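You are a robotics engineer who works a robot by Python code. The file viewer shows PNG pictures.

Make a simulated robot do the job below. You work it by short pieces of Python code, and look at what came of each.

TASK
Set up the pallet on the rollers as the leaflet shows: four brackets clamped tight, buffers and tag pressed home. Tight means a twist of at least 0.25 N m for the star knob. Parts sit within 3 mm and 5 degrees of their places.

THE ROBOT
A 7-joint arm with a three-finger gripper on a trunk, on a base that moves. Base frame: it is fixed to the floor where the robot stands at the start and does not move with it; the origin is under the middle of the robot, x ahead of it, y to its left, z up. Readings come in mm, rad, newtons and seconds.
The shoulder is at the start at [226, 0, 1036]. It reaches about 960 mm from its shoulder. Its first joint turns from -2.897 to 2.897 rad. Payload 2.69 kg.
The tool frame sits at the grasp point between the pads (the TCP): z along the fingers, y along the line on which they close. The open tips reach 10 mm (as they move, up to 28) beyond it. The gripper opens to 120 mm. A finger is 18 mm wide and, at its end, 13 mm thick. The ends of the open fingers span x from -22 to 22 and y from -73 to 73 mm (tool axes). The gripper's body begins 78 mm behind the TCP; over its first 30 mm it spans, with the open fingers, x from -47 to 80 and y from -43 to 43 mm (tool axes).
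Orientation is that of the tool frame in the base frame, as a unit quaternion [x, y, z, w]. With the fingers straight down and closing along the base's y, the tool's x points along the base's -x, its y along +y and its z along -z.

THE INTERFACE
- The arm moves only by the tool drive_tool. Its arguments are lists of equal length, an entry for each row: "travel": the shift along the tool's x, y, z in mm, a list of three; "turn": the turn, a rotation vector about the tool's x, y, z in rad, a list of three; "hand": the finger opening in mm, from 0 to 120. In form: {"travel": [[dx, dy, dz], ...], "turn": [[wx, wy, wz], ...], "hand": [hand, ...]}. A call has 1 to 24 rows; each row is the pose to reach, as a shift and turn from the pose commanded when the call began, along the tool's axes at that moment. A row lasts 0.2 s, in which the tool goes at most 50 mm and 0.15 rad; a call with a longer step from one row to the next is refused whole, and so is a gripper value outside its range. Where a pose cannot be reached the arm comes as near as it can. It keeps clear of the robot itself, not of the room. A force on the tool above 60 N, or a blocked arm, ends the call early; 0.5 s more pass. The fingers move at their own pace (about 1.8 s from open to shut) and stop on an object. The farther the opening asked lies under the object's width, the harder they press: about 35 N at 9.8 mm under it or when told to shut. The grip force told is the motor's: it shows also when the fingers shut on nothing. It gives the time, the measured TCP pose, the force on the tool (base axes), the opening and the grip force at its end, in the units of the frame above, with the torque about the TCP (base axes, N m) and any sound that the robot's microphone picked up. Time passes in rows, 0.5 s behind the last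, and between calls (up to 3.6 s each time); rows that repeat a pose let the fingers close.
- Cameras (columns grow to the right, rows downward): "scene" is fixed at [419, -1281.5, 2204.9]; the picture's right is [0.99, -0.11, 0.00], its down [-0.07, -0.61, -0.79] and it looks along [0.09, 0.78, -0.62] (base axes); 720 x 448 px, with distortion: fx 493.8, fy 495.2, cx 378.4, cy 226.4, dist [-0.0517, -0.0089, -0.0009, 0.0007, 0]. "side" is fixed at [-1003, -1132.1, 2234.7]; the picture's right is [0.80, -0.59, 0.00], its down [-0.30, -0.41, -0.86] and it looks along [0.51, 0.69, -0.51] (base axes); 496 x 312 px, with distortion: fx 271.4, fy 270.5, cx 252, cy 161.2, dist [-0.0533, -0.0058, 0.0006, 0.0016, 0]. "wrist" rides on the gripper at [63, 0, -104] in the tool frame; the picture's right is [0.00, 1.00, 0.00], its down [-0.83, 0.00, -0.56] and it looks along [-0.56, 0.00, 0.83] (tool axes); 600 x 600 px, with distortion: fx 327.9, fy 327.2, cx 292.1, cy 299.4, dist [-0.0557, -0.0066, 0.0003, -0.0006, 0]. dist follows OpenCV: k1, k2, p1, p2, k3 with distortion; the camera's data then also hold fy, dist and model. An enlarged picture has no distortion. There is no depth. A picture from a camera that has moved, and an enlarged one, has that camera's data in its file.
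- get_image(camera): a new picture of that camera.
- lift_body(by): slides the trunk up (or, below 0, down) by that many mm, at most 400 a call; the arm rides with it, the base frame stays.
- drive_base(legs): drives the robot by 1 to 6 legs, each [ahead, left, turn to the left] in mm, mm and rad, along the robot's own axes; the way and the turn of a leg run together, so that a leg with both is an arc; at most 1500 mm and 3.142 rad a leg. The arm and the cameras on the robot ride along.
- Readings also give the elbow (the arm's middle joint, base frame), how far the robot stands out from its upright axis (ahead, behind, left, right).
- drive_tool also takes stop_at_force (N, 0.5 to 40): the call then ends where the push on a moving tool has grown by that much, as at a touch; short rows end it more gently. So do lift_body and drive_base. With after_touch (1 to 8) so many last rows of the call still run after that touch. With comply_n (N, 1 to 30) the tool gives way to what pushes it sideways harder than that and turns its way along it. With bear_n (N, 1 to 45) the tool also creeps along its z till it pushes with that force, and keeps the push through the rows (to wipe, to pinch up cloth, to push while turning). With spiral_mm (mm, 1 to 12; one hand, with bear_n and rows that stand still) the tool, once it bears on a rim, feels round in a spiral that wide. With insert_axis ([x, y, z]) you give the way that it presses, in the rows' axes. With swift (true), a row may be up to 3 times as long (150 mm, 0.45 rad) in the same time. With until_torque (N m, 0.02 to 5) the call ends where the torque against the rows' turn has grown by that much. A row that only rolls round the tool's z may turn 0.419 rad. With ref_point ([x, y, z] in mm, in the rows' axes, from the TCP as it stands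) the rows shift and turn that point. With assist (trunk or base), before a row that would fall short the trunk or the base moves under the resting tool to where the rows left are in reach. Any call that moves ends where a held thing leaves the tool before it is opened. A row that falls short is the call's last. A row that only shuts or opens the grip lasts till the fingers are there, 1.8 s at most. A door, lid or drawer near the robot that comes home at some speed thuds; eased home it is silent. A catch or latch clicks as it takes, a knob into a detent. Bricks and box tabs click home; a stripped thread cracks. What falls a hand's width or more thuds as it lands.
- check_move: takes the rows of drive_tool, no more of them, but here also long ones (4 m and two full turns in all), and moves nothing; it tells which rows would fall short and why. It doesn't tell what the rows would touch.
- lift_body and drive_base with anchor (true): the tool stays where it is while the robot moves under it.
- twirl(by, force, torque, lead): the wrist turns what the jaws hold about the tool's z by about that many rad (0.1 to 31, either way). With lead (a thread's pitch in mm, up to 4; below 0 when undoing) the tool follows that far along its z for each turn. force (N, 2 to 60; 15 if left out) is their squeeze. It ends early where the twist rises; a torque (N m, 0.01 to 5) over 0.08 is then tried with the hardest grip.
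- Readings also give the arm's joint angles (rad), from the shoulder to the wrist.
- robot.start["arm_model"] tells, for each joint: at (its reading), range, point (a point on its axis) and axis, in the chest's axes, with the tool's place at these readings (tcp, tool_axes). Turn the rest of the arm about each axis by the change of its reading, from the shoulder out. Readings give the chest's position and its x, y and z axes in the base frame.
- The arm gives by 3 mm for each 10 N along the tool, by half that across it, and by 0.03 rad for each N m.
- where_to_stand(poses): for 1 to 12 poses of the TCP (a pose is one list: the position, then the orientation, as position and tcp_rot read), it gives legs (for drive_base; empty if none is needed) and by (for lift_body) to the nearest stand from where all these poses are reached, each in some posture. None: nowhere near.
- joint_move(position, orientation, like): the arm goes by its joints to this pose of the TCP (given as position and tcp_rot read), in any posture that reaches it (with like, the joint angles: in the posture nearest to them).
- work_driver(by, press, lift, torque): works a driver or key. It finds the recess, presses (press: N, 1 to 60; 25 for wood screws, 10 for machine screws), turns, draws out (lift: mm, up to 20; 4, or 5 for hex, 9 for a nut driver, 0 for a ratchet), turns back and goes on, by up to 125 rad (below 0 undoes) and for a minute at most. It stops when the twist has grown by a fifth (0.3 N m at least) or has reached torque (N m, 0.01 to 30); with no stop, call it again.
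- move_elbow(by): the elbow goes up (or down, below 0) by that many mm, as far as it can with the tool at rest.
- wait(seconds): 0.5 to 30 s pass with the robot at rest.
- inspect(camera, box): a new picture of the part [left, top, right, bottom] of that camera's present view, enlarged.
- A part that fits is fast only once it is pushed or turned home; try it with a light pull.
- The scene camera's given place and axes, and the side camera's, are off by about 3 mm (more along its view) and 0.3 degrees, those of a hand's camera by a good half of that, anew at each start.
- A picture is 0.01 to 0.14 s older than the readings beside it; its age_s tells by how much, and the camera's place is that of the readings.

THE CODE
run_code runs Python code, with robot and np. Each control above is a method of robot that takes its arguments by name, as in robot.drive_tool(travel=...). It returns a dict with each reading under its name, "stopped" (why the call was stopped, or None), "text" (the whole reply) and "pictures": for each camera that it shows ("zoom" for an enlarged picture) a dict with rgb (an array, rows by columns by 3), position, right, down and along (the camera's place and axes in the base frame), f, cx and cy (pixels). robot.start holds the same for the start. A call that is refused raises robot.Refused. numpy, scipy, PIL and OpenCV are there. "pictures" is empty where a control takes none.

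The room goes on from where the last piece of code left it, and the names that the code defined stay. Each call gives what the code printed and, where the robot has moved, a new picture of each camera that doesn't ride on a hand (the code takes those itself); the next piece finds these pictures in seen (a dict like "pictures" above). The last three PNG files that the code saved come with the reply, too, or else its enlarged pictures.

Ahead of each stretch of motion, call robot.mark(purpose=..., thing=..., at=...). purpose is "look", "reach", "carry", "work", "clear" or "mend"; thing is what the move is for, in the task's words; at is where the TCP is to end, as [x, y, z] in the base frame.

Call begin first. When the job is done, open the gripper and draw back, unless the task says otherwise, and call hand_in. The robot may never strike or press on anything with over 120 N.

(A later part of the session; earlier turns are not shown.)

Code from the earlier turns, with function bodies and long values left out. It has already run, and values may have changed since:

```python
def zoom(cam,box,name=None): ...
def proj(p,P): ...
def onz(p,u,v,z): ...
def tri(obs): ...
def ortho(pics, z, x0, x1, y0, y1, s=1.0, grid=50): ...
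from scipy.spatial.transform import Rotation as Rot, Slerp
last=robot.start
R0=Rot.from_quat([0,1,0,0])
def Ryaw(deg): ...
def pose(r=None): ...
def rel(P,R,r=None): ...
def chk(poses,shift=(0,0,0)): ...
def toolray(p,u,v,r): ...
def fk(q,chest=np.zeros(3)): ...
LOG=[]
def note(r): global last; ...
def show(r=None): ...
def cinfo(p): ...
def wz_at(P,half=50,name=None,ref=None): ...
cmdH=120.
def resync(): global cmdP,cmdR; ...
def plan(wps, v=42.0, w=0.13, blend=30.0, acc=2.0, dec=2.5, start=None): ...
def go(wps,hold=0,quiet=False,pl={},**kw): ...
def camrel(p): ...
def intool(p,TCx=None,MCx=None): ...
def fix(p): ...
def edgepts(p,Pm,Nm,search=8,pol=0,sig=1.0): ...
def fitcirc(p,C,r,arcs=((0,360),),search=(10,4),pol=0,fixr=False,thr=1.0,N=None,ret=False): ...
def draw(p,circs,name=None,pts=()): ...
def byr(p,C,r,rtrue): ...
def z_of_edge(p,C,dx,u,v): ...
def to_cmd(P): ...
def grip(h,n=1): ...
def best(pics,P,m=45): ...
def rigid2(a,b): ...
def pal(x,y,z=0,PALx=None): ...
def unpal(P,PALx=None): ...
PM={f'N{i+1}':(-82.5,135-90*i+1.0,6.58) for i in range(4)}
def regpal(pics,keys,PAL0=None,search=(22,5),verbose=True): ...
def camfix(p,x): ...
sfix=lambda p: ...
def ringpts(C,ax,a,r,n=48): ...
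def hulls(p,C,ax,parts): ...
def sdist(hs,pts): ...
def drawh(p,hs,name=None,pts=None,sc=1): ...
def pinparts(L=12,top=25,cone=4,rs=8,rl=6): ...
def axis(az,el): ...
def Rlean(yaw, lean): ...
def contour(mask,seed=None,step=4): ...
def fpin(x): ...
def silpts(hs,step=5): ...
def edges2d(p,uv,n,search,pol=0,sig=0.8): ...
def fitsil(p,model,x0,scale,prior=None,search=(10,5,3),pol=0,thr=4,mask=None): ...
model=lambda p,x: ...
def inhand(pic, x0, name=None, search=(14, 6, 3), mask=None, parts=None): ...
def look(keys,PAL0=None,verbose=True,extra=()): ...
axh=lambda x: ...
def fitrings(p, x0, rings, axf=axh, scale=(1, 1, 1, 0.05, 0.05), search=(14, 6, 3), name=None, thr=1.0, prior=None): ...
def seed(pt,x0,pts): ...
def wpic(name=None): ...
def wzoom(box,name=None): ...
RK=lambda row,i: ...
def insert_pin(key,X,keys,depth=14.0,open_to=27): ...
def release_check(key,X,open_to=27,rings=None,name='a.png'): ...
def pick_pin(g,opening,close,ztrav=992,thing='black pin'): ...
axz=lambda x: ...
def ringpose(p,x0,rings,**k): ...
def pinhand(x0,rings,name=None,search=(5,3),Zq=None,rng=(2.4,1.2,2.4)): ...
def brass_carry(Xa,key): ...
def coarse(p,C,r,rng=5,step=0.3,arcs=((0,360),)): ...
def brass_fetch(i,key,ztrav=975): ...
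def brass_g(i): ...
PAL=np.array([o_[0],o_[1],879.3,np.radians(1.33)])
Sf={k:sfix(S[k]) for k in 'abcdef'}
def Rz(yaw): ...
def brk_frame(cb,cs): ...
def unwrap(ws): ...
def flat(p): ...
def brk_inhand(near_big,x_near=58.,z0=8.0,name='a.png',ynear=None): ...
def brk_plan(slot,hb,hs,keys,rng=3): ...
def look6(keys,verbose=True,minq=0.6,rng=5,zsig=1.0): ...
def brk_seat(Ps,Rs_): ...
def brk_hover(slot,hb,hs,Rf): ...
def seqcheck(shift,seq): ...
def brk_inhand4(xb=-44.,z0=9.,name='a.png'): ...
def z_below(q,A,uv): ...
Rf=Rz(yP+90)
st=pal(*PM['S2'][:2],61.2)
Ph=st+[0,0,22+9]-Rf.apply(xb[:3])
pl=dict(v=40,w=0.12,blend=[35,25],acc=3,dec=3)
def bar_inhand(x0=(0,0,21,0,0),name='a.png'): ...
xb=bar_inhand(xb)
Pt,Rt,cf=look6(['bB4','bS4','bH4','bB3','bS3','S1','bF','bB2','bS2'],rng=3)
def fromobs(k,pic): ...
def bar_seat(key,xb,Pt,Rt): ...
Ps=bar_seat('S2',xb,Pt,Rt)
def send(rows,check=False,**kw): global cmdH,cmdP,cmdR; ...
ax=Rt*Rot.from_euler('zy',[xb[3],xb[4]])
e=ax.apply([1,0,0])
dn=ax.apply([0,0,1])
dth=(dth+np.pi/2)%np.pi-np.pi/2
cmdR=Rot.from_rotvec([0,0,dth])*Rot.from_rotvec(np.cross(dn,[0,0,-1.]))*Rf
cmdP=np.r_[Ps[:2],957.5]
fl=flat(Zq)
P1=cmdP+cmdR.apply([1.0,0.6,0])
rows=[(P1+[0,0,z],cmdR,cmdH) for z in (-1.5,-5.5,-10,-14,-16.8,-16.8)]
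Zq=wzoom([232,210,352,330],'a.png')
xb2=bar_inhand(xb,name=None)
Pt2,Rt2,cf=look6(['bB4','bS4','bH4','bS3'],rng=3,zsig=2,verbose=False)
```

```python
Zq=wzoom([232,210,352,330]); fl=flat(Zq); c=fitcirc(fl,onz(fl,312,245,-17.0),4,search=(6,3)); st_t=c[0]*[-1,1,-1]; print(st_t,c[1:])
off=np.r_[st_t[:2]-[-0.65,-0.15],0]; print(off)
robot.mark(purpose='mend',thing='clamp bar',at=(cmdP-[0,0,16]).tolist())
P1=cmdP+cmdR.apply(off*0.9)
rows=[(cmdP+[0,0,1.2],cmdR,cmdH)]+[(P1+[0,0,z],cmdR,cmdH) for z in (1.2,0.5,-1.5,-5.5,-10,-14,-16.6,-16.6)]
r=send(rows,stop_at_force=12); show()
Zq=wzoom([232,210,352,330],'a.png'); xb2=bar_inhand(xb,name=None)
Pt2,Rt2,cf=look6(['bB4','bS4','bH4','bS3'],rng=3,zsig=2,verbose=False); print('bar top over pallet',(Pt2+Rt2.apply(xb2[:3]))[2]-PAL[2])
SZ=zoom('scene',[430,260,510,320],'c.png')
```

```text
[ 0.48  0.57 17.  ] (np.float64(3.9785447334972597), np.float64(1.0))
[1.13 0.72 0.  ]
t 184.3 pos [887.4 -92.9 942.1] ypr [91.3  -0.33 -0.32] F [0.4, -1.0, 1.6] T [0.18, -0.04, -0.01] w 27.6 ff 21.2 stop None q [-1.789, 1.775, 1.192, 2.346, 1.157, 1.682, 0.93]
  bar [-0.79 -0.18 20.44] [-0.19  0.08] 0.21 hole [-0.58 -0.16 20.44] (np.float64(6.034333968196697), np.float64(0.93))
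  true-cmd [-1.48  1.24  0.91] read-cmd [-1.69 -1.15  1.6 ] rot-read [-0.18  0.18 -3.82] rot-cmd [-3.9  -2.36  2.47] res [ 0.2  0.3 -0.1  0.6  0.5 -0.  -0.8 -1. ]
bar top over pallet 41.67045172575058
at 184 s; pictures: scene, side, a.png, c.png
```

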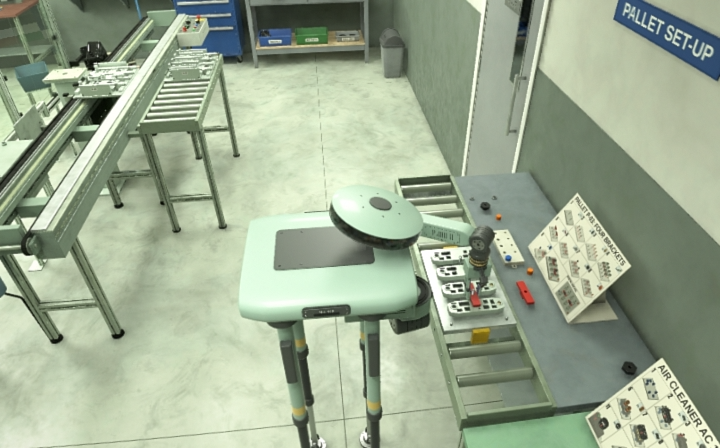

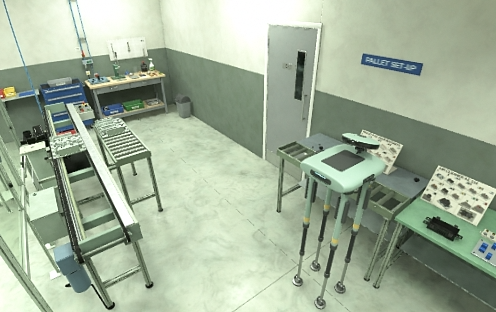

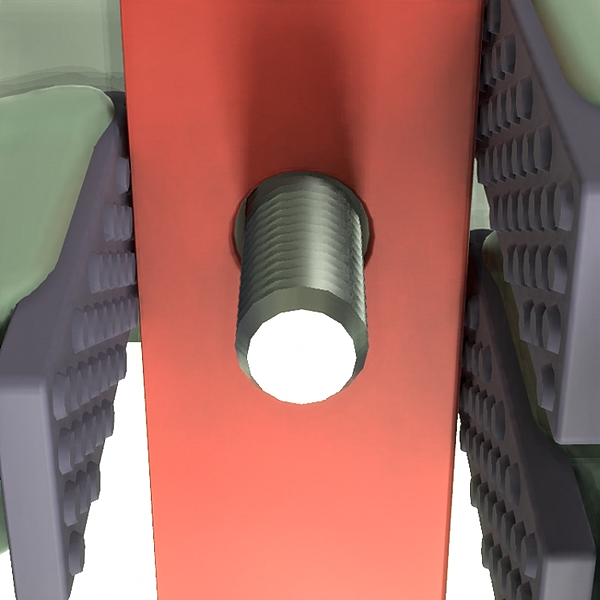

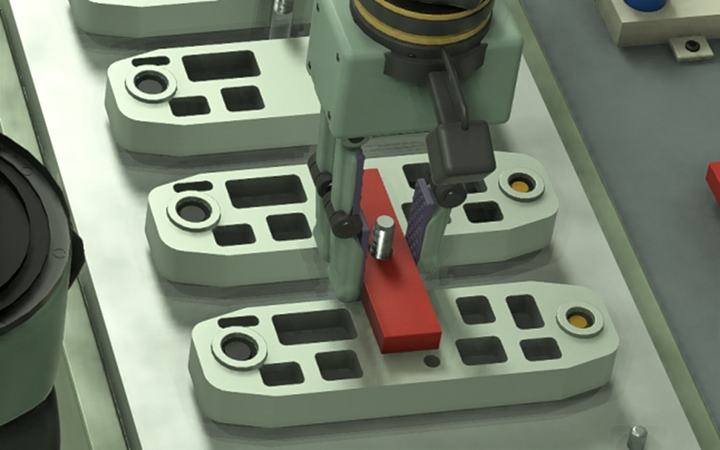

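```python
cmdP=cmdP+np.array([-0.8,1.3,0.8])
robot.mark(purpose='clear',thing='clamp bar',at=(cmdP+[0,0,45]).tolist())
grip(44)
xb2=bar_inhand(xb2,name=None)
gb=np.array([1102.2,-63.4,898.4]); Rb_=Rz(92.7)
robot.mark(purpose='reach',thing='clamp bar',at=gb.tolist())
wps=[(np.r_[cmdP[:2],985],None,None),(gb+[0,0,72],Rb_,44),(gb,Rb_,44)]
rows=plan(wps,blend=[22,40],dec=3.5,w=0.14,v=40); rows+=[rows[-1],(gb,Rb_,22)]; print(len(rows),send(rows[:24],check=True))
r=send(rows); show(); print(r.get('mean force'),r['elbow'])
xb=bar_inhand()
assert 27<last['width']<28.5 and not last['stopped'] and abs(xb[2]-21)<2.5
Vbuf2=fix(wzoom([100,300,260,460])); Wq=wpic('c.png')
st=pal(*PM['S1'][:2],61.3); Ph=st+[0,0,22+9]-Rf.apply(xb[:3]); print(Ph)
wps=[(np.r_[cmdP[:2],975],None,None),(Ph+[30,-20,8],Rf,None),(Ph,Rf,None)]
pl=dict(v=38,w=0.12,blend=[35,25],acc=3,dec=3)
rows=plan(wps,**pl); print(len(rows),send(rows[:24],check=True))
robot.mark(purpose='carry',thing='clamp bar',at=(Ph-[0,0,50]).tolist())
go(wps,pl=pl,hold=1); print(last['elbow'])
Wq=wpic('b.png'); xb=bar_inhand(xb)
Pt,Rt,cf=look6(['bB2','bS2','bH2','bS1'],rng=3)
```

```text
t 185.1 pos [888.5 -91.4 940.7] ypr [91.3  -0.17 -0.32] F [0.9, -0.2, 0.7] T [-0.01, 0.02, 0.02] w 44.1 ff 0.1 stop None q [-1.789, 1.773, 1.194, 2.347, 1.159, 1.681, 0.93]
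  bar [-0.73 -0.23 19.65] [-0.2  -0.09] 0.23 hole [-0.46 -0.15 19.65] (np.float64(5.988248407301491), np.float64(0.86))
13 every row is in reach
t 188.4 pos [1102.6  -65.1  898. ] ypr [92.59  0.08  0.08] F [-0.1, 0.5, -0.3] T [0.01, -0.04, -0.05] w 28.0 ff 20.6 stop None q [-1.25, 1.77, 1.494, 1.707, 1.367, 1.62, 1.058]
[0.16, 0.01, -0.21] [766.7, 65.7, 1108.8]
  bar [-2.81 -0.05 17.96] [-0.13  0.03] 0.18 hole [-2.92  0.05 17.96] (np.float64(5.927519428678672), np.float64(1.0))
Traceback (most recent call last):
  File "code90", line 11, in <module>
    assert 27<last['width']<28.5 and not last['stopped'] and abs(xb[2]-21)<2.5
           ^^^^^^^^^^^^^^^^^^^^^^^^^^^^^^^^^^^^^^^^^^^^^^^^^^^^^^^^^^^^^^^^^^^
AssertionError
at 188 s; pictures: scene, side, a.png
```

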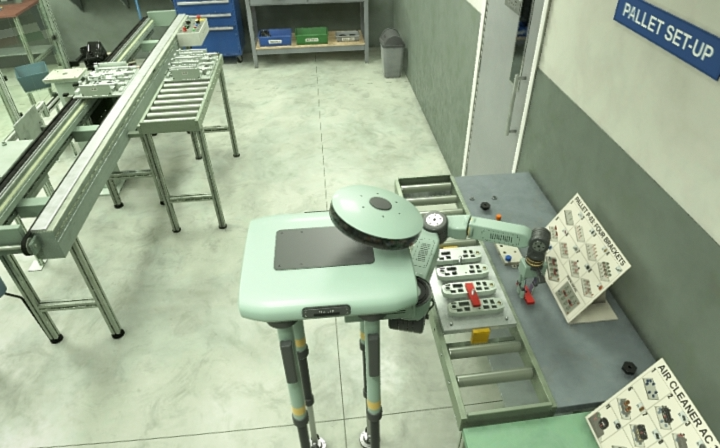

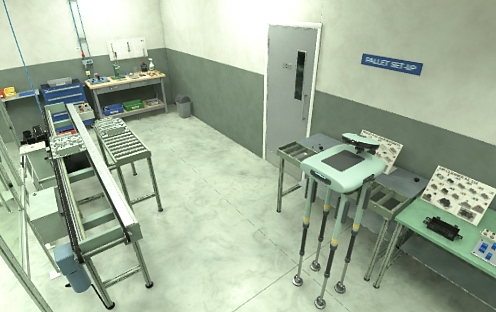

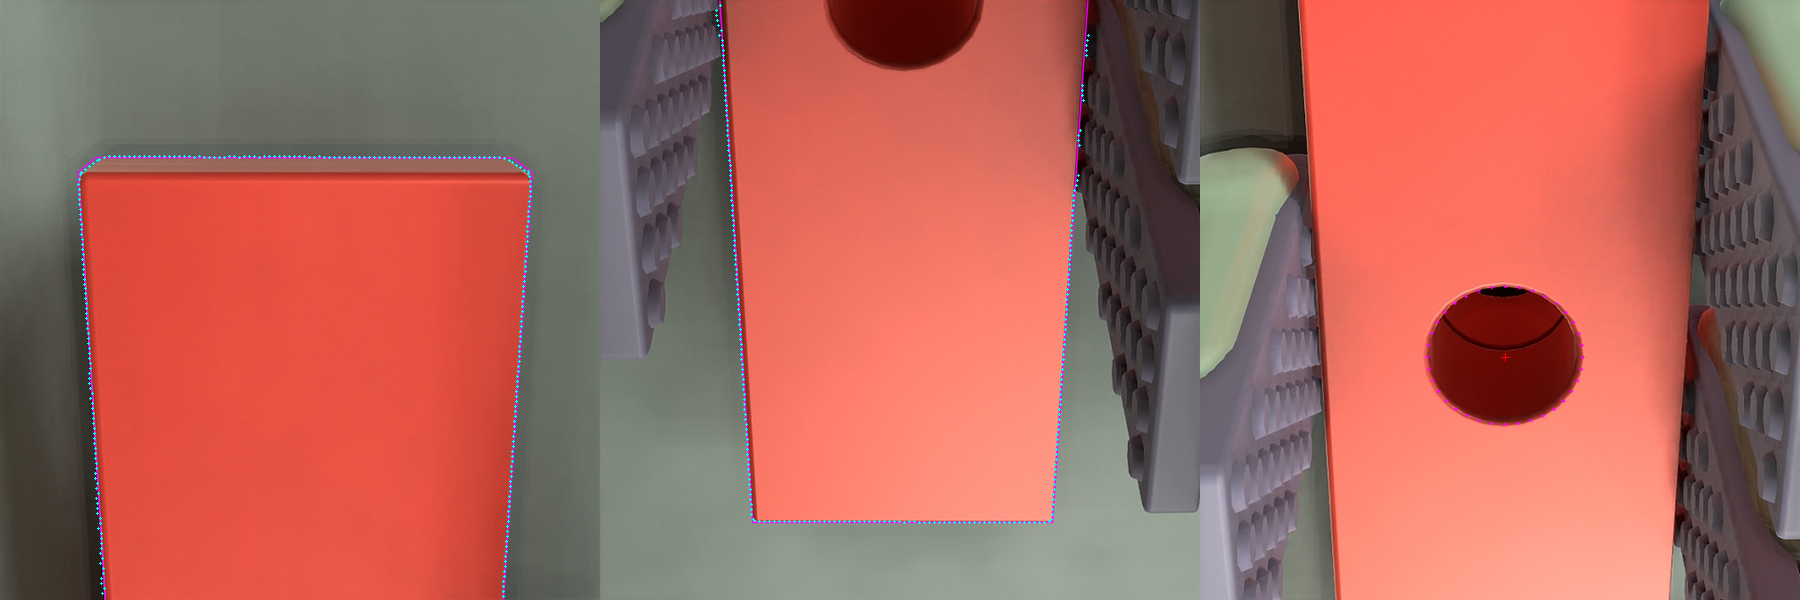

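```python
Vbuf2=fix(wzoom([100,300,260,460])); Wq=wpic('c.png')
st=pal(*PM['S1'][:2],61.3); Ph=st+[0,0,22+9]-Rf.apply(xb[:3]); print(Ph)
wps=[(np.r_[cmdP[:2],975],None,None),(Ph+[30,-20,8],Rf,None),(Ph,Rf,None)]
pl=dict(v=38,w=0.12,blend=[35,25],acc=3,dec=3)
rows=plan(wps,**pl); print(len(rows),send(rows[:24],check=True))
robot.mark(purpose='carry',thing='clamp bar',at=(Ph-[0,0,50]).tolist())
go(wps,pl=pl,hold=1); print(last['elbow'])
Wq=wpic('b.png'); xb=bar_inhand(xb)
Pt,Rt,cf=look6(['bB2','bS2','bH2','bS1'],rng=4,zsig=2)
```

```text
[884.39  86.33 989.55]
12 every row is in reach
t 191.1 pos [885.   85.1 987.9] ypr [91.13  0.16 -0.  ] F [-0.1, -0.3, -1.6] T [-0.03, 0.0, 0.01] w 28.0 ff 20.9 stop None q [-1.925, 1.833, 1.246, 1.915, 1.21, 1.778, 1.484]
   meas-cmd [ 0.61 -1.23 -1.65] [-3.03  2.83 -3.41] rows 13
    ["joints allow a turn about the tool's z of: [1.571, -0.698]"]
[536.5, 75.7, 1139.0]
  bar [-2.84 -0.05 18.1 ] [-0.13 -0.1 ] 0.21 hole [-2.97  0.06 18.1 ] (np.float64(5.928226946577666), np.float64(0.91))
   bB2 [0.22 1.17 0.  ] 9.02 1.0 
   bS2 [1.47 1.71 0.  ] 6.98 1.0 
   bH2 [0.99 1.43 0.  ] 3.99 1.0 
   bS1 [-0.48  1.62  0.  ] 7.02 1.0 
  true-cmd [-0.53 -1.35 -0.56] read-cmd [ 0.61 -1.23 -1.65] rot-read [ 0.62 -0.24 -3.84] rot-cmd [-3.29  0.43 -4.32] res [-0.5 -0.3  1.7  0.   0.8 -0.3 -2.5  0.7]
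at 191 s; pictures: scene, side, c.png, b.png, a.png
```

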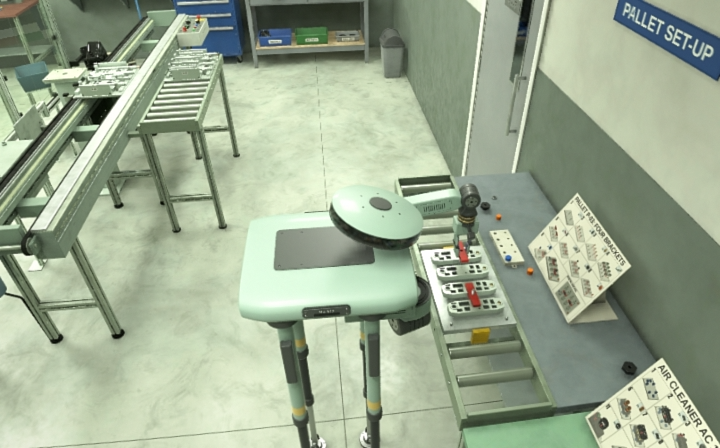

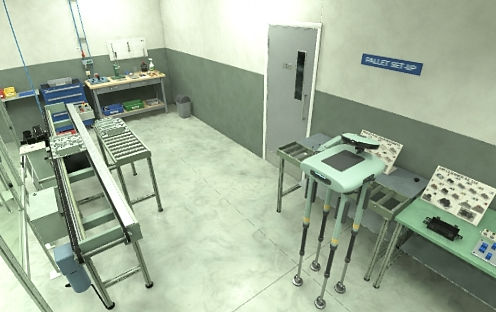

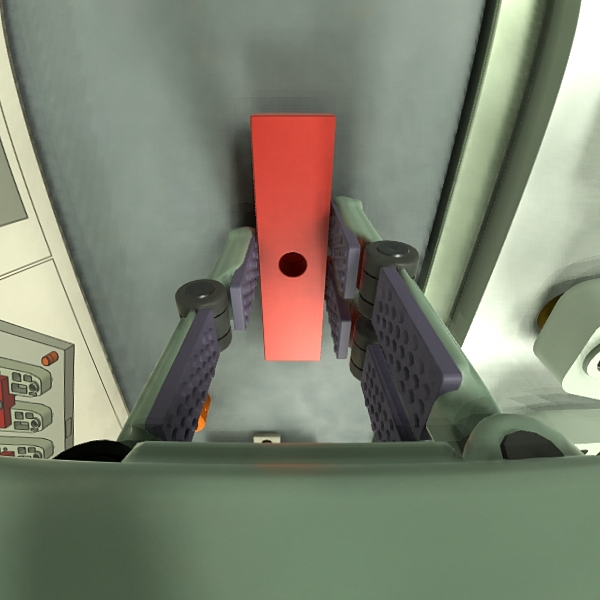

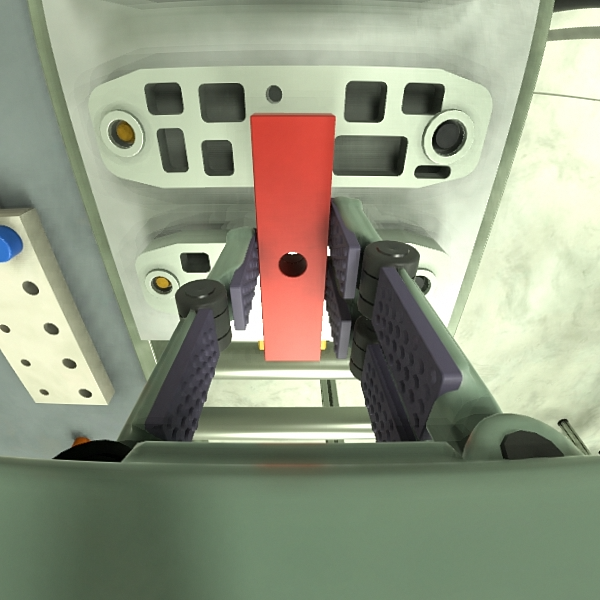

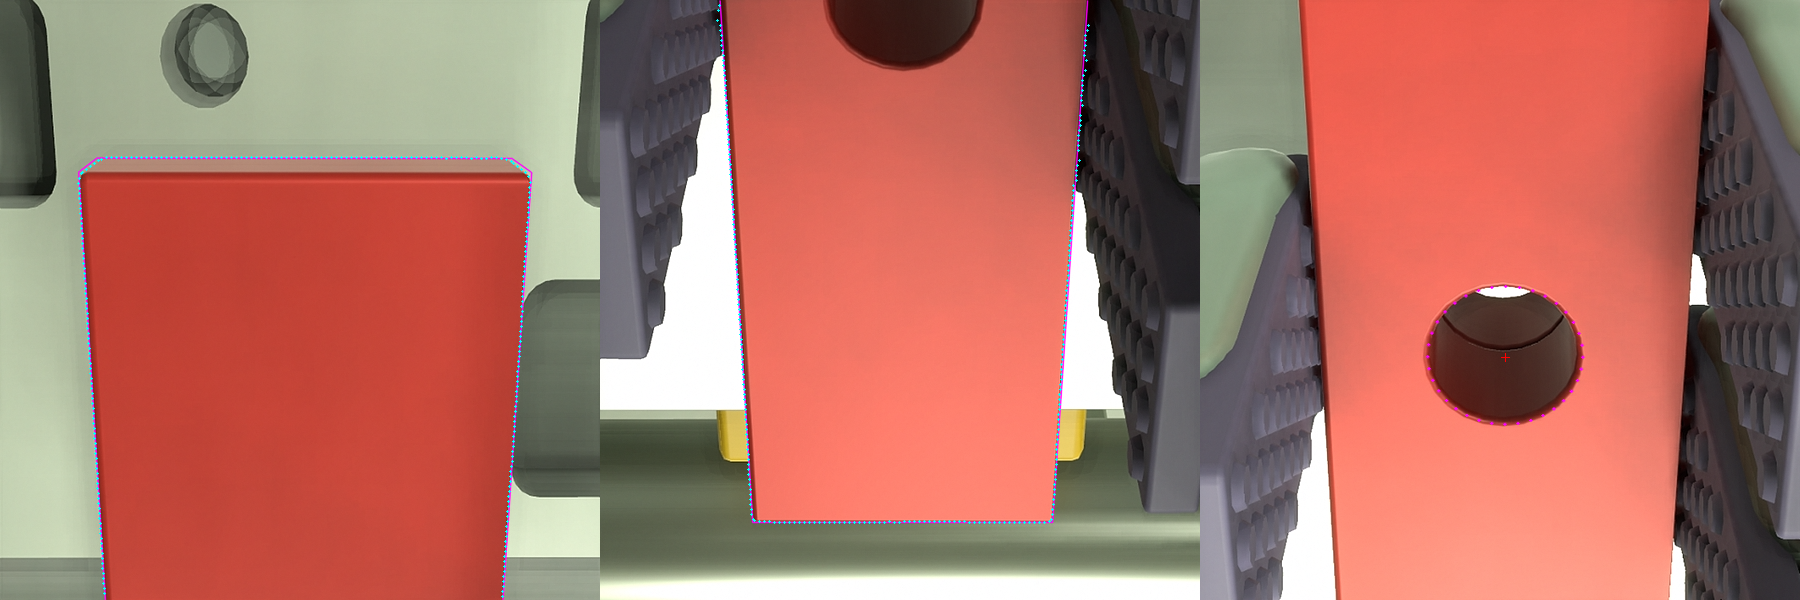

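```python
ax=Rt*Rot.from_euler('zy',[xb[3],xb[4]]); e=ax.apply([1,0,0]); dn=ax.apply([0,0,1]); dth=(PAL[3]-np.pi/2)-np.arctan2(e[1],e[0]); dth=(dth+np.pi/2)%np.pi-np.pi/2
Rc=Rot.from_rotvec([0,0,dth]); d=pal(*PM['S1'][:2],42)-(Pt+Rc.apply(Rt.apply(xb[:3]))); print(d,np.degrees(dth))
Ps=cmdP+d*[1,0.7,1]; Rs_=Rc*cmdR
rows=plan([(Ps+[0,0,44],Rs_,None),(Ps+[0,0,19.3],Rs_,None)],v=5,blend=1.5,acc=1,dec=1.5); rows+=[rows[-1]]
r=send(rows,stop_at_force=8); show()
Zq=wzoom([232,210,352,330]); xb2=bar_inhand(xb,name=None)
Pt2,Rt2,cf=look6(['bB2','bS2','bH2'],rng=4,zsig=2,verbose=False); sz=Rt2.inv().apply(pal(*PM['S1'][:2],61.3)-Pt2); print('stud by brackets',sz)
fl=flat(Zq); c=fitcirc(fl,coarse(fl,sz*[-1,1,-1],4,2),4,search=(5,3)); st_t=c[0]*[-1,1,-1]; print('stud seen',st_t,c[1:]); draw(fl,[c],'a.png');
```

```text
[  0.54   1.39 -49.59] 0.1130826094346488
t 193.1 pos [884.7  85.6 959.6] ypr [91.7   0.33  0.16] F [-0.4, 0.2, -1.2] T [0.02, 0.01, 0.01] w 28.0 ff 21.1 stop None q [-1.932, 1.806, 1.3, 1.951, 1.25, 1.731, 1.47]
  bar [-3.73 -0.05 18.46] [-0.13  0.49] 0.23 hole [-3.17  0.02 18.46] (np.float64(5.9856147757472185), np.float64(0.98))
  true-cmd [-0.77 -1.99 -1.51] read-cmd [-0.22 -1.71  0.34] rot-read [ 0.02 -0.08 -1.69] rot-cmd [-3.47  3.36  4.42] res [-0.3  0.3 -0.1 -0.1  0.4 -0.3]
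stud by brackets [-3.88 -0.39 17.15]
stud seen [-3.23  0.21 17.15] (np.float64(3.9751732959915214), np.float64(1.0))
at 193 s; pictures: scene, side, a.png
```

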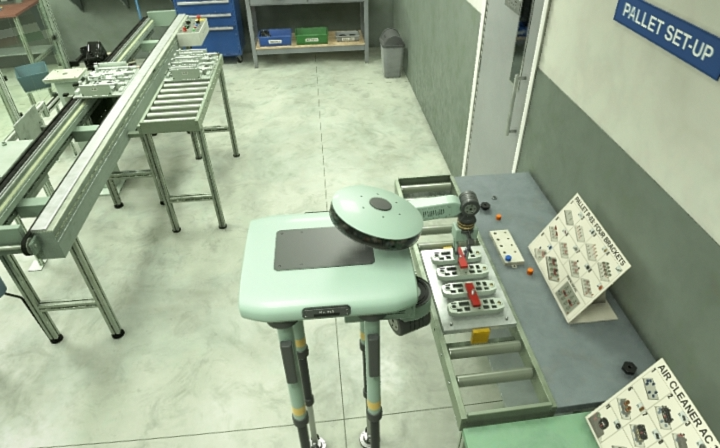

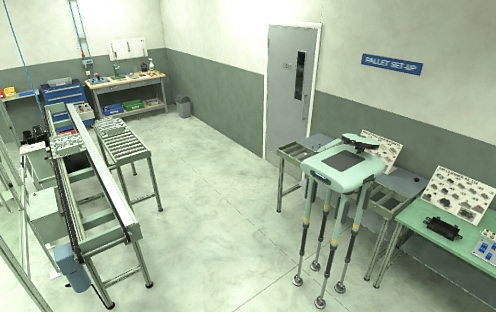

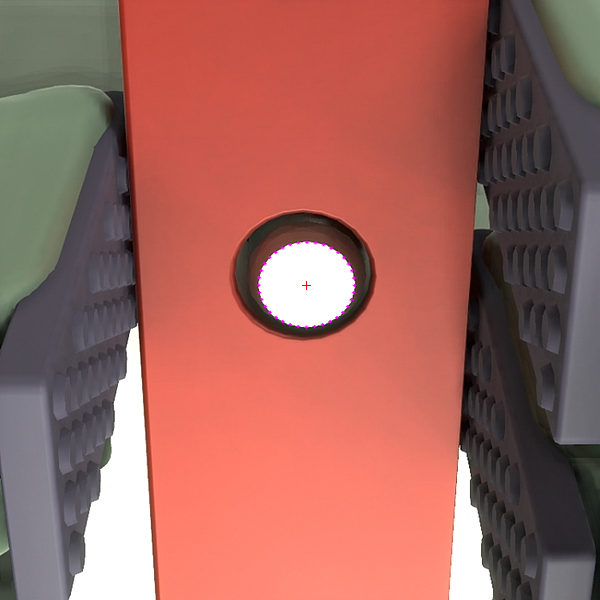

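```python
P1=cmdP+cmdR.apply([-0.1,0.15,0])
rows=[(P1+[0,0,z],cmdR,cmdH) for z in (-2,-6,-10.5,-14.5,-17.2,-17.2)]
r=send(rows,stop_at_force=10); show()
assert not r['stopped']
robot.mark(purpose='clear',thing='clamp bar',at=(cmdP+[0,0,45]).tolist())
grip(42)
xb2=bar_inhand(xb,name=None)
Pt2,Rt2,cf=look6(['bB2','bS2','bH2'],rng=4,zsig=2,verbose=False); print('bar top over pallet',(Pt2+Rt2.apply(xb2[:3]))[2]-PAL[2],'yaw',np.degrees(PAL[3])+90-(Rt2*Rot.from_euler('z',xb2[3])*R0.inv()).as_euler('zyx',degrees=True)[0])
SZ=zoom('scene',[415,235,525,330],'c.png'); SW=zoom('scene',[455,175,535,225],'b.png')
p=sfix(SW)
```

```text
t 194.6 pos [883.7  86.2 941.4] ypr [91.7   0.33  0.16] F [0.2, -0.5, -0.8] T [0.01, -0.03, -0.03] w 28.0 ff 21.3 stop None q [-1.936, 1.785, 1.328, 1.97, 1.278, 1.71, 1.463]
t 195.4 pos [883.8  86.2 941.4] ypr [91.7   0.33  0.16] F [0.1, 1.1, -0.1] T [0.0, 0.03, -0.02] w 41.6 ff 0.1 stop None q [-1.936, 1.785, 1.328, 1.97, 1.278, 1.71, 1.463]
  bar [-2.87  0.03 19.97] [-0.29 -0.13] 0.19 hole [-3.15  0.05 19.97] (np.float64(6.04931222683495), np.float64(0.77))
  true-cmd [-0.44 -2.05 -1.11] read-cmd [-0.97 -1.2  -0.66] rot-read [ 0.01 -0.11 -1.86] rot-cmd [-2.82  3.15  4.22] res [-0.3  0.3 -0.1 -0.   0.4 -0.3]
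bar top over pallet 41.685957835699696 yaw -0.6463070243677862
at 195 s; pictures: scene, side, c.png, b.png
```

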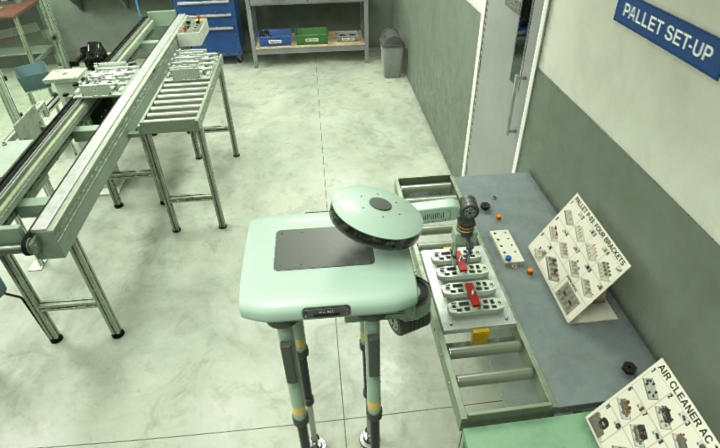

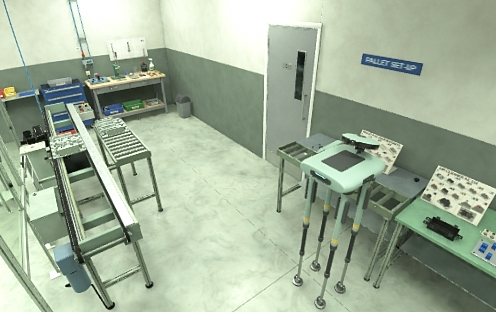

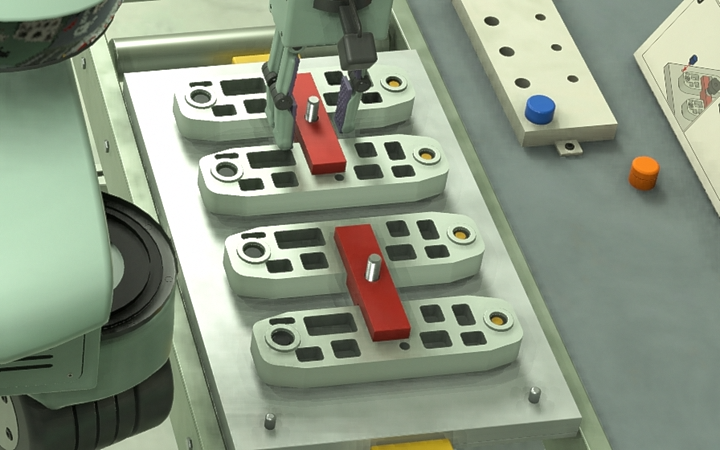

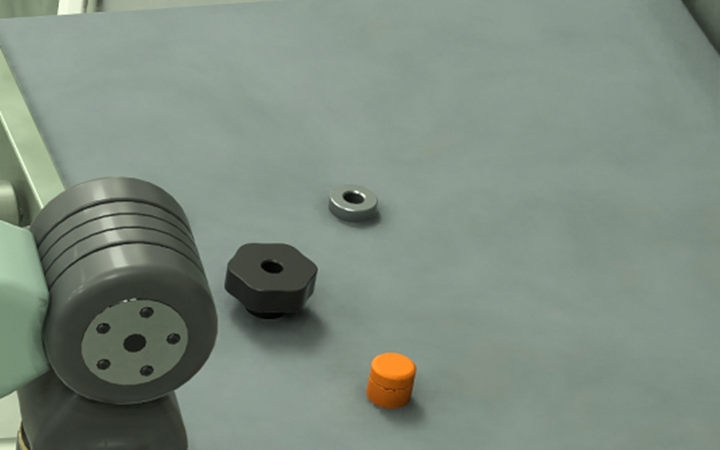

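```python
p=Sf['a']; WS=[]; ims=[]
axz=lambda x:np.array([0,0,1.])
for uv in [(131,138),(264,133)]:
    mdl=lambda p,x:hulls(p,[x[0],x[1],856.8],[0,0,1.],[[(0,x[2]),(x[3],x[2])]])
    C=onz(p,*uv,863); c=fitcirc(p,C,5.7,search=(3,2)); print(c); WS.append(c[0])
    co=fitcirc(p,c[0],12,arcs=((-60,120),),search=(4,2)); print(co)
K1=onz(p,210,178,886); print('knob',K1, 'buffer',onz(p,290,245,877))
robot.mark(purpose='reach',thing='washer',at=[WS[0][0],WS[0][1],888])
go([(cmdP+[0,0,40],None,None),(cmdP+[25,0,56],None,38)],pl=dict(blend=[16],v=30))
r=note(robot.drive_base(legs=[[10,520,0]])); show(); print(r['robot x, y, heading'],r['chest position'],r['chest axes'],r['elbow'])
```

```text
(array([1064.44,  572.92,  863.  ]), np.float64(5.239721956427253), np.float64(0.26))
(array([1067.87,  572.01,  863.  ]), np.float64(8.561451835271114), np.float64(0.33))
(array([1172.19,  570.68,  863.  ]), np.float64(5.0216246352446126), np.float64(0.42))
(array([1172.27,  567.09,  863.  ]), np.float64(9.685378506784865), np.float64(0.2))
knob [1100.26  483.    886.  ] buffer [1141.21  404.93  877.  ]
t 196.7 pos [911.8  85.4 997.5] ypr [91.7   0.32 -0.  ] F [0.5, -0.8, 0.1] T [0.02, -0.01, -0.02] w 37.6 ff 0.0 stop None q [-1.848, 1.862, 1.264, 1.845, 1.199, 1.78, 1.466]
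   meas-cmd [ 2.03 -2.   -0.56] [-3.07  5.64  4.5 ] rows 5
    ["joints allow a turn about the tool's z of: [1.571, -0.698]"]
t 201.3 pos [915.8 608.3 996.9] ypr [91.94  0.24  0.08] F [0.1, 0.5, 0.7] T [0.01, 0.01, -0.01] w 37.6 ff 0.1 stop None q [-1.85, 1.862, 1.262, 1.847, 1.201, 1.778, 1.466]
[406.8, 264.3, 0.006] [529.3, 262.6, 1034.4] [[1.0, 0.0074, -0.0001], [-0.0074, 1.0, 0.0002], [0.0001, -0.0002, 1.0]] [564.9, 601.4, 1147.2]
at 201 s; pictures: scene, side
```

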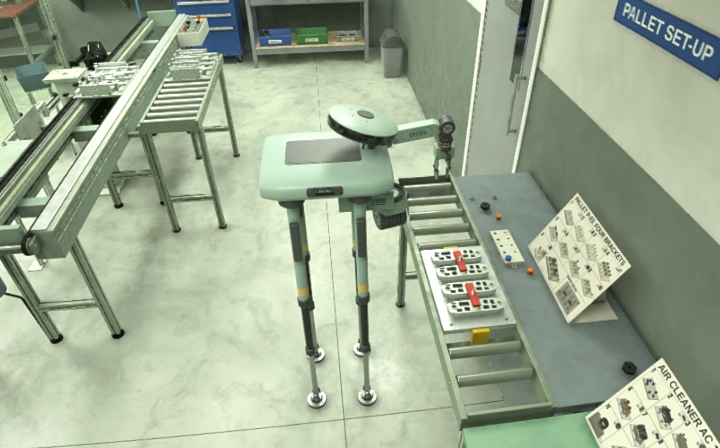

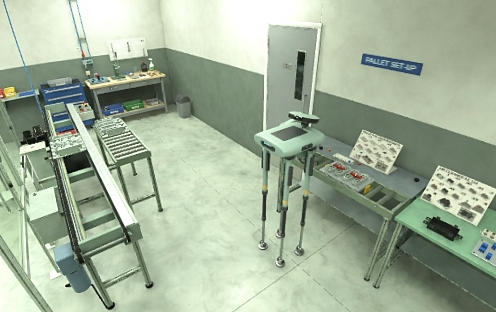

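```python
cmdR=Rot.from_rotvec([0,0,0.0029])*cmdR; cmdP=pose()[0]+[-0.5,0.5,0]
Wq=wpic('a.png'); Wf=fix(Wq); print(proj(Wf,WS[0]),proj(Wf,WS[1]))
Zw=fix(wz_at(WS[0],50,'b.png',Wf))
```

```text
[ 67.6  124.94] [-68.67 130.32]
at 201 s; pictures: a.png, b.png
```

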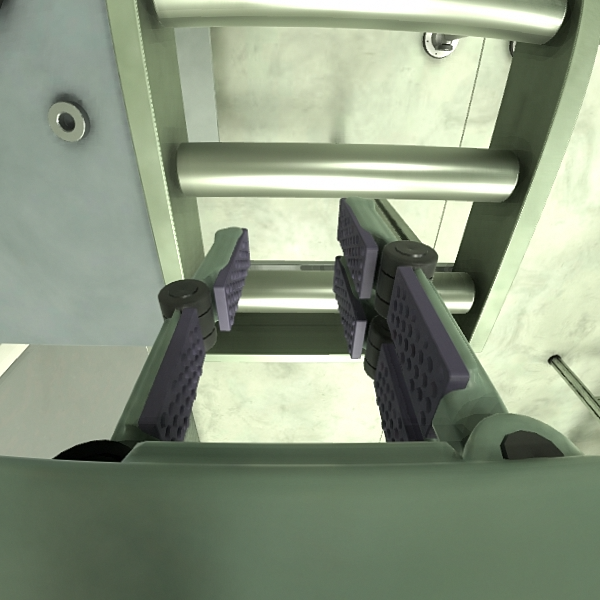

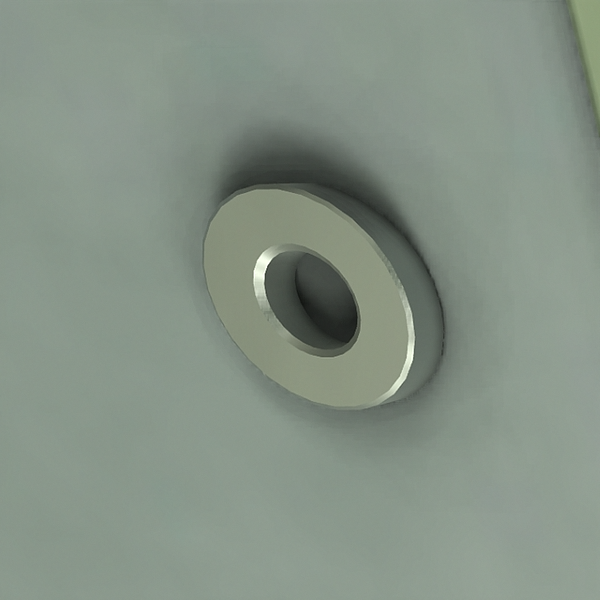

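```python
ci=fitcirc(Zw,onz(Zw,307,300,863),6.2,search=(6,3)); co=fitcirc(Zw,ci[0],12,arcs=((-80,80),),search=(6,3)); print(ci,co)
cbt=fitcirc(Zw,ci[0]-[0,0,6.5],12,arcs=((120,240),),search=(8,3),fixr=False); print(cbt)
draw(Zw,[ci,co,cbt],'c.png')
Rw=Rz(91.3); gw=np.r_[ci[0][:2],888]
robot.mark(purpose='reach',thing='washer',at=gw.tolist())
go([(gw+[-20,5,50],Rw,38),(gw+[0,0,24],Rw,38)],pl=dict(blend=[20],v=38),hold=1)
Wq=wpic('a.png'); Wf=fix(Wq); Zw2=fix(wz_at(ci[0],50,'b.png',Wf))
c2=fitcirc(Zw2,coarse(Zw2,ci[0],ci[1],4),ci[1],search=(6,3)); print(c2); draw(Zw2,[c2],'b.png')
print(tri([(Zw,*proj(Zw,ci[0])),(Zw2,*proj(Zw2,c2[0]))]))
```

```text
(array([1065.2,  571.1,  863. ]), np.float64(6.315057567523579), np.float64(0.93)) (array([1065.05,  571.1 ,  863.  ]), np.float64(12.115022582399964), np.float64(1.0))
(array([1063.82,  571.05,  856.5 ]), np.float64(11.73377784599137), np.float64(1.0))
t 203.1 pos [1064.6  570.9  911.8] ypr [91.94  0.49  0.15] F [1.1, -1.2, 0.6] T [0.0, 0.03, -0.02] w 37.6 ff 0.0 stop None q [-1.438, 1.789, 1.489, 1.625, 1.347, 1.646, 1.34]
   meas-cmd [-0.6 -0.2 -0.2] [-0.27  8.5  11.27] rows 8
    ["joints allow a turn about the tool's z of: [1.571, -2.618]"]
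(array([1063.97,  570.84,  863.  ]), np.float64(6.413836681842917), np.float64(1.0))
(array([1064.15,  570.65,  864.35]), [array([ 0.8, -2.8]), array([-1.9,  4. ])])
at 203 s; pictures: scene, side, c.png, a.png, b.png
```

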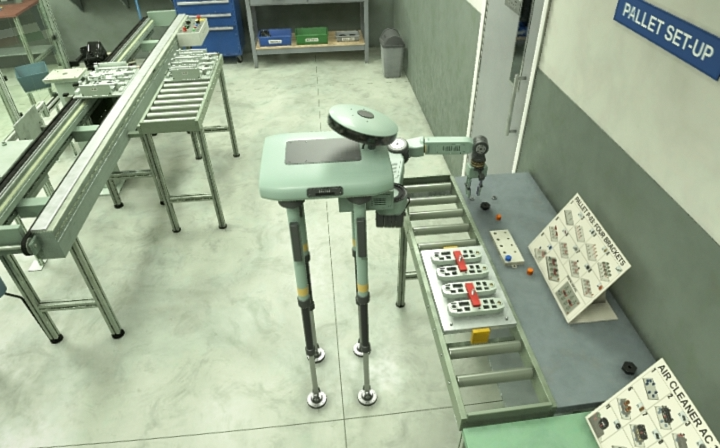

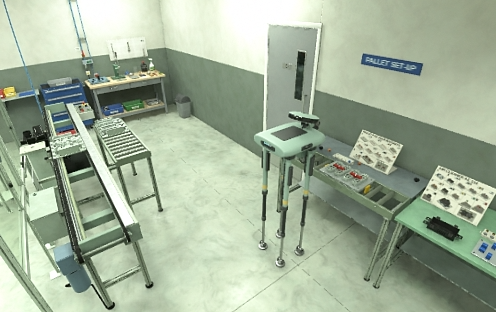

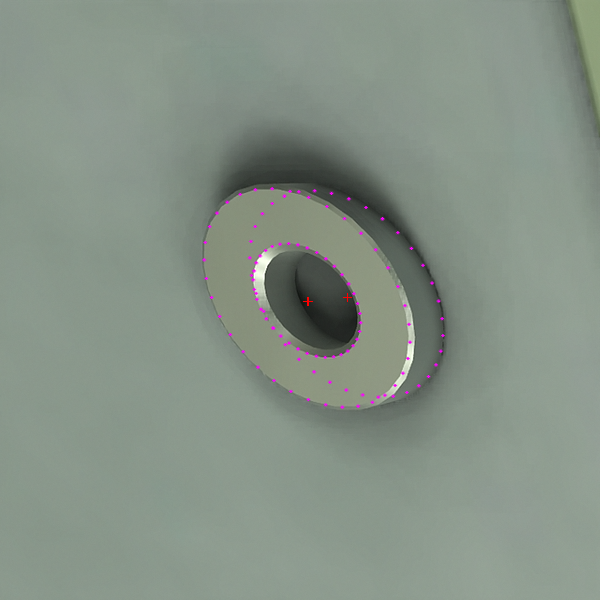

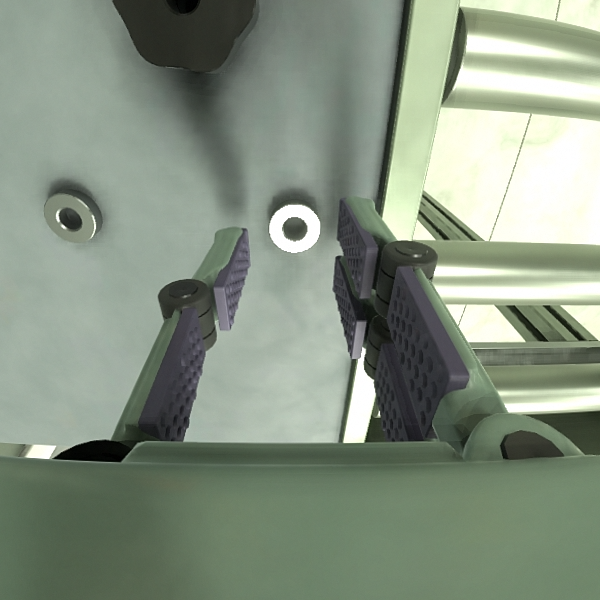

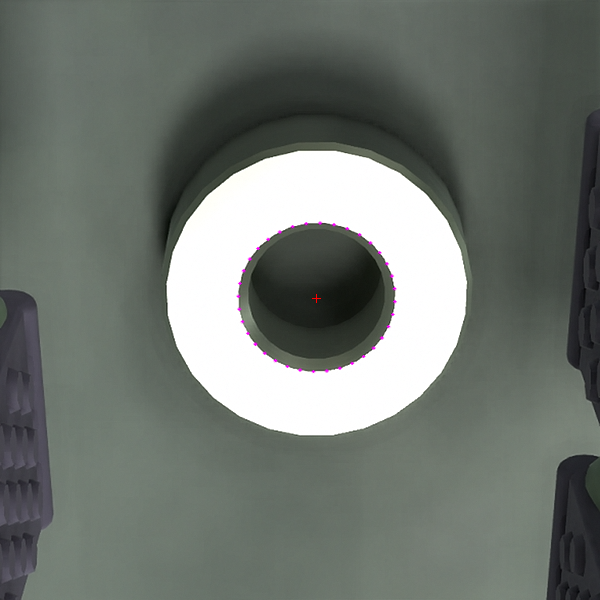

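```python
def Rz(yaw): return Rot.from_rotvec([0.002,-0.005,0])*Ryaw(yaw)
ZW=864.4
c2=fitcirc(Zw2,onz(Zw2,*proj(Zw2,c2[0]),ZW),6.35,search=(4,3)); co=fitcirc(Zw2,c2[0],12.2,search=(5,3),pol=-1); print(c2,co)
Zo=fix(wzoom([22,165,122,265])); cw2=fitcirc(Zo,coarse(Zo,onz(Wf,69,218,ZW),6.35,2),6.35,search=(5,3)); print('washer 2',cw2)
Zk=fix(wzoom([110,0,260,150],'c.png'))
gw=np.r_[c2[0][:2]+[0.4,0],888.5]; Rw=Rz(91.3)
robot.mark(purpose='reach',thing='washer',at=gw.tolist())
rows=plan([(gw,Rw,36)],v=14); rows+=[rows[-1],(gw,Rw,20)]
r=send(rows); show(); print(r.get('mean force'))
RWo,RWi=co[1],c2[1]
def washer_inhand(x0=(0,0.3,24),name='a.png'):
    f=flat(wzoom([237,190,347,300])); P=np.array(x0)*[-1,1,-1]
    ci=fitcirc(f,coarse(f,P,RWi,2.5),RWi,search=(5,3)); co=fitcirc(f,ci[0],RWo,arcs=((-50,50),(130,230)),search=(6,3))
    o=f['position']; k=RWo/co[1]
    print('  washer inner',ci[0]*[-1,1,-1],ci[1:],'outer',co[0]*[-1,1,-1],co[1:],'by size',(o+(ci[0]-o)*k)*[-1,1,-1]); draw(f,[ci,co],name)
    return ci[0]*[-1,1,-1]
xw=washer_inhand((0,0.3,888.5-ZW))
```

```text
(array([1064.01,  570.28,  864.4 ]), np.float64(6.354731684773609), np.float64(1.0)) (array([1064.01,  570.29,  864.4 ]), np.float64(12.162607236872342), np.float64(1.0))
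washer 2 (array([1173.43,  568.21,  864.4 ]), np.float64(6.333387823134204), np.float64(0.89))
t 204.8 pos [1064.5  571.3  887.4] ypr [91.62 -0.24 -0.08] F [-0.4, -0.3, -0.1] T [-0.01, -0.02, -0.02] w 24.4 ff 14.0 stop None q [-1.45, 1.759, 1.515, 1.656, 1.379, 1.607, 1.335]
[-0.14, 0.08, 0.58]
  washer inner [ 0.09  0.26 24.1 ] (np.float64(6.328122268552241), np.float64(1.0)) outer [ 0.07  0.27 24.1 ] (np.float64(12.12141693269192), np.float64(1.0)) by size [-0.12  0.27 24.53]
at 205 s; pictures: scene, side, c.png, a.png
```

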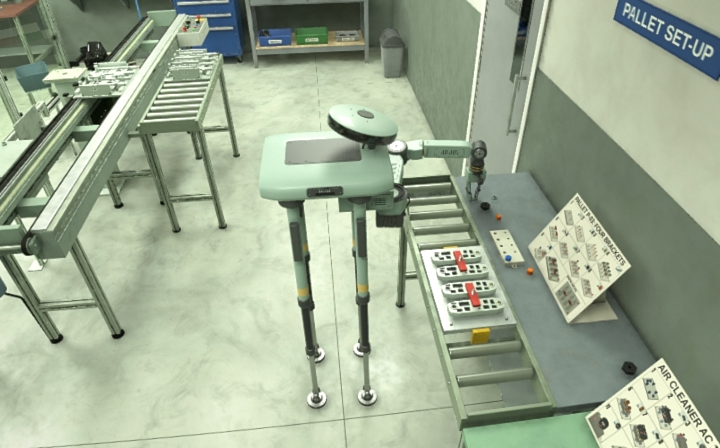

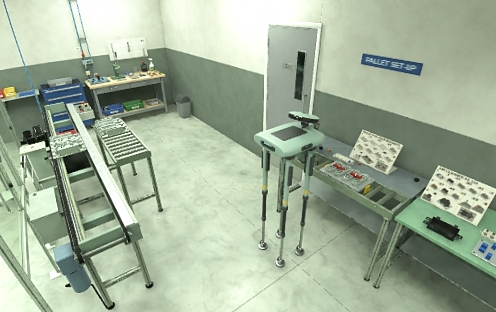

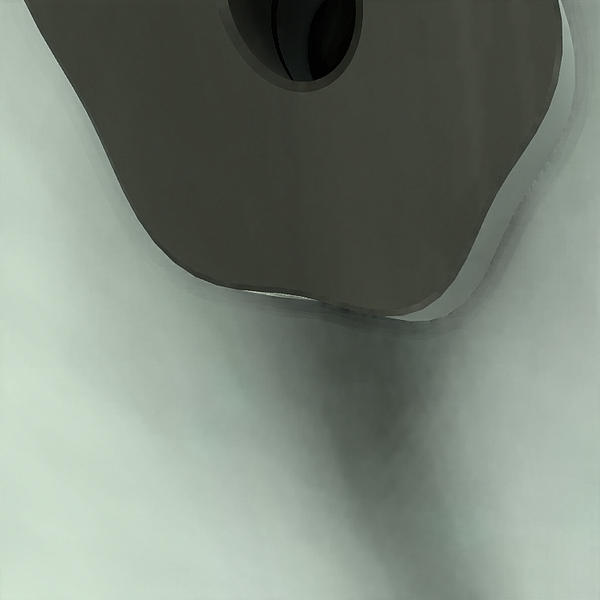

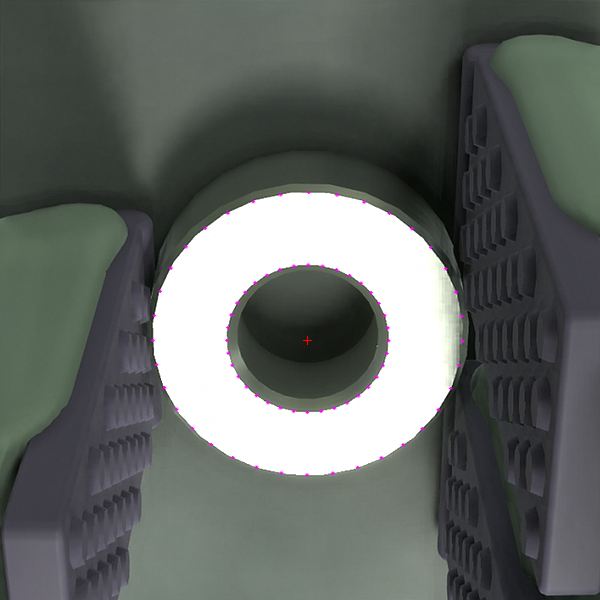

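```python
xw=np.array([-0.05,0.27,24.4])
def washer_carry(key,xw):
    st=pal(*PM[key][:2],61.3); Ph=st+[0,0,8+8]-Rw.apply(xw)-Rw.apply([17,0,0])
    robot.mark(purpose='carry',thing='washer',at=(st+[0,0,13]).tolist())
    wps=[(np.r_[cmdP[:2],950],None,None),(Ph+[22,60,14],None,None),(Ph,None,None)]
    pl=dict(v=42,blend=[35,40],acc=3,dec=3.5)
    print(send(plan(wps,**pl)[:24],check=True))
    go(wps,pl=pl,hold=1)
def stud_in_tool(key,keys,name='c.png'):
    Pt,Rt,cf=look6(keys,rng=4,zsig=2)
    s0=Rt.inv().apply(pal(*PM[key][:2],61.3)-Pt); f=flat(wpic()); u,v=proj(f,s0*[-1,1,-1]); f=flat(wzoom([u-50,v-50,u+50,v+50]))
    c=fitcirc(f,coarse(f,s0*[-1,1,-1],4,2.5),4,search=(5,3)); draw(f,[c],name); print('  stud expected',s0,'seen',c[0]*[-1,1,-1],c[1:])
    return c[0]*[-1,1,-1],Rt
washer_carry('S2',xw)
Wq=wpic('b.png'); xw=washer_inhand(xw)
s_t,Rt=stud_in_tool('S2',['S2','bB4','bS4','bH4','bS3','bF','bN'])
```

```text
every row is in reach
t 209.5 pos [890.7 -73.1 981.8] ypr [91.78 -0.08 -0.08] F [0.2, 0.8, 0.5] T [0.01, 0.01, 0.0] w 24.4 ff 13.9 stop None q [-0.138, 1.941, 1.318, 1.944, 1.136, 1.656, -0.323]
   meas-cmd [2.39 0.8  0.77] [-3.42  3.56  8.42] rows 22
    ["joints allow a turn about the tool's z of: [3.316, -2.793]"]
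  washer inner [-0.07  0.28 24.4 ] (np.float64(6.359797020824515), np.float64(1.0)) outer [-0.08  0.29 24.4 ] (np.float64(12.141013080598672), np.float64(1.0)) by size [-0.18  0.28 24.62]
   S2 [-3.15 -0.83  0.  ] 3.95 1.0 
   bB4 [-2.01 -1.62  0.  ] 8.95 1.0 
   bS4 [-2.51 -1.24  0.  ] 6.91 1.0 
   bH4 [-2.13 -1.32  0.  ] 3.94 1.0 
   bS3 [-2.74 -0.88  0.  ] 6.9 0.91 
  true-cmd [ 3.15  1.05 -0.58] read-cmd [2.39 0.8  0.77] rot-read [ 0.71  2.12 -2.72] rot-cmd [-1.79  2.12  4.24] res [-1.5 -1.1  3.   1.3  0.2  1.5  2.3  0.9  0.3  1. ]
  stud expected [17.87  3.51 39.85] seen [17.78  3.62 39.85] (np.float64(3.9314573025907), np.float64(1.0))
at 209 s; pictures: scene, side, b.png, a.png, c.png
```

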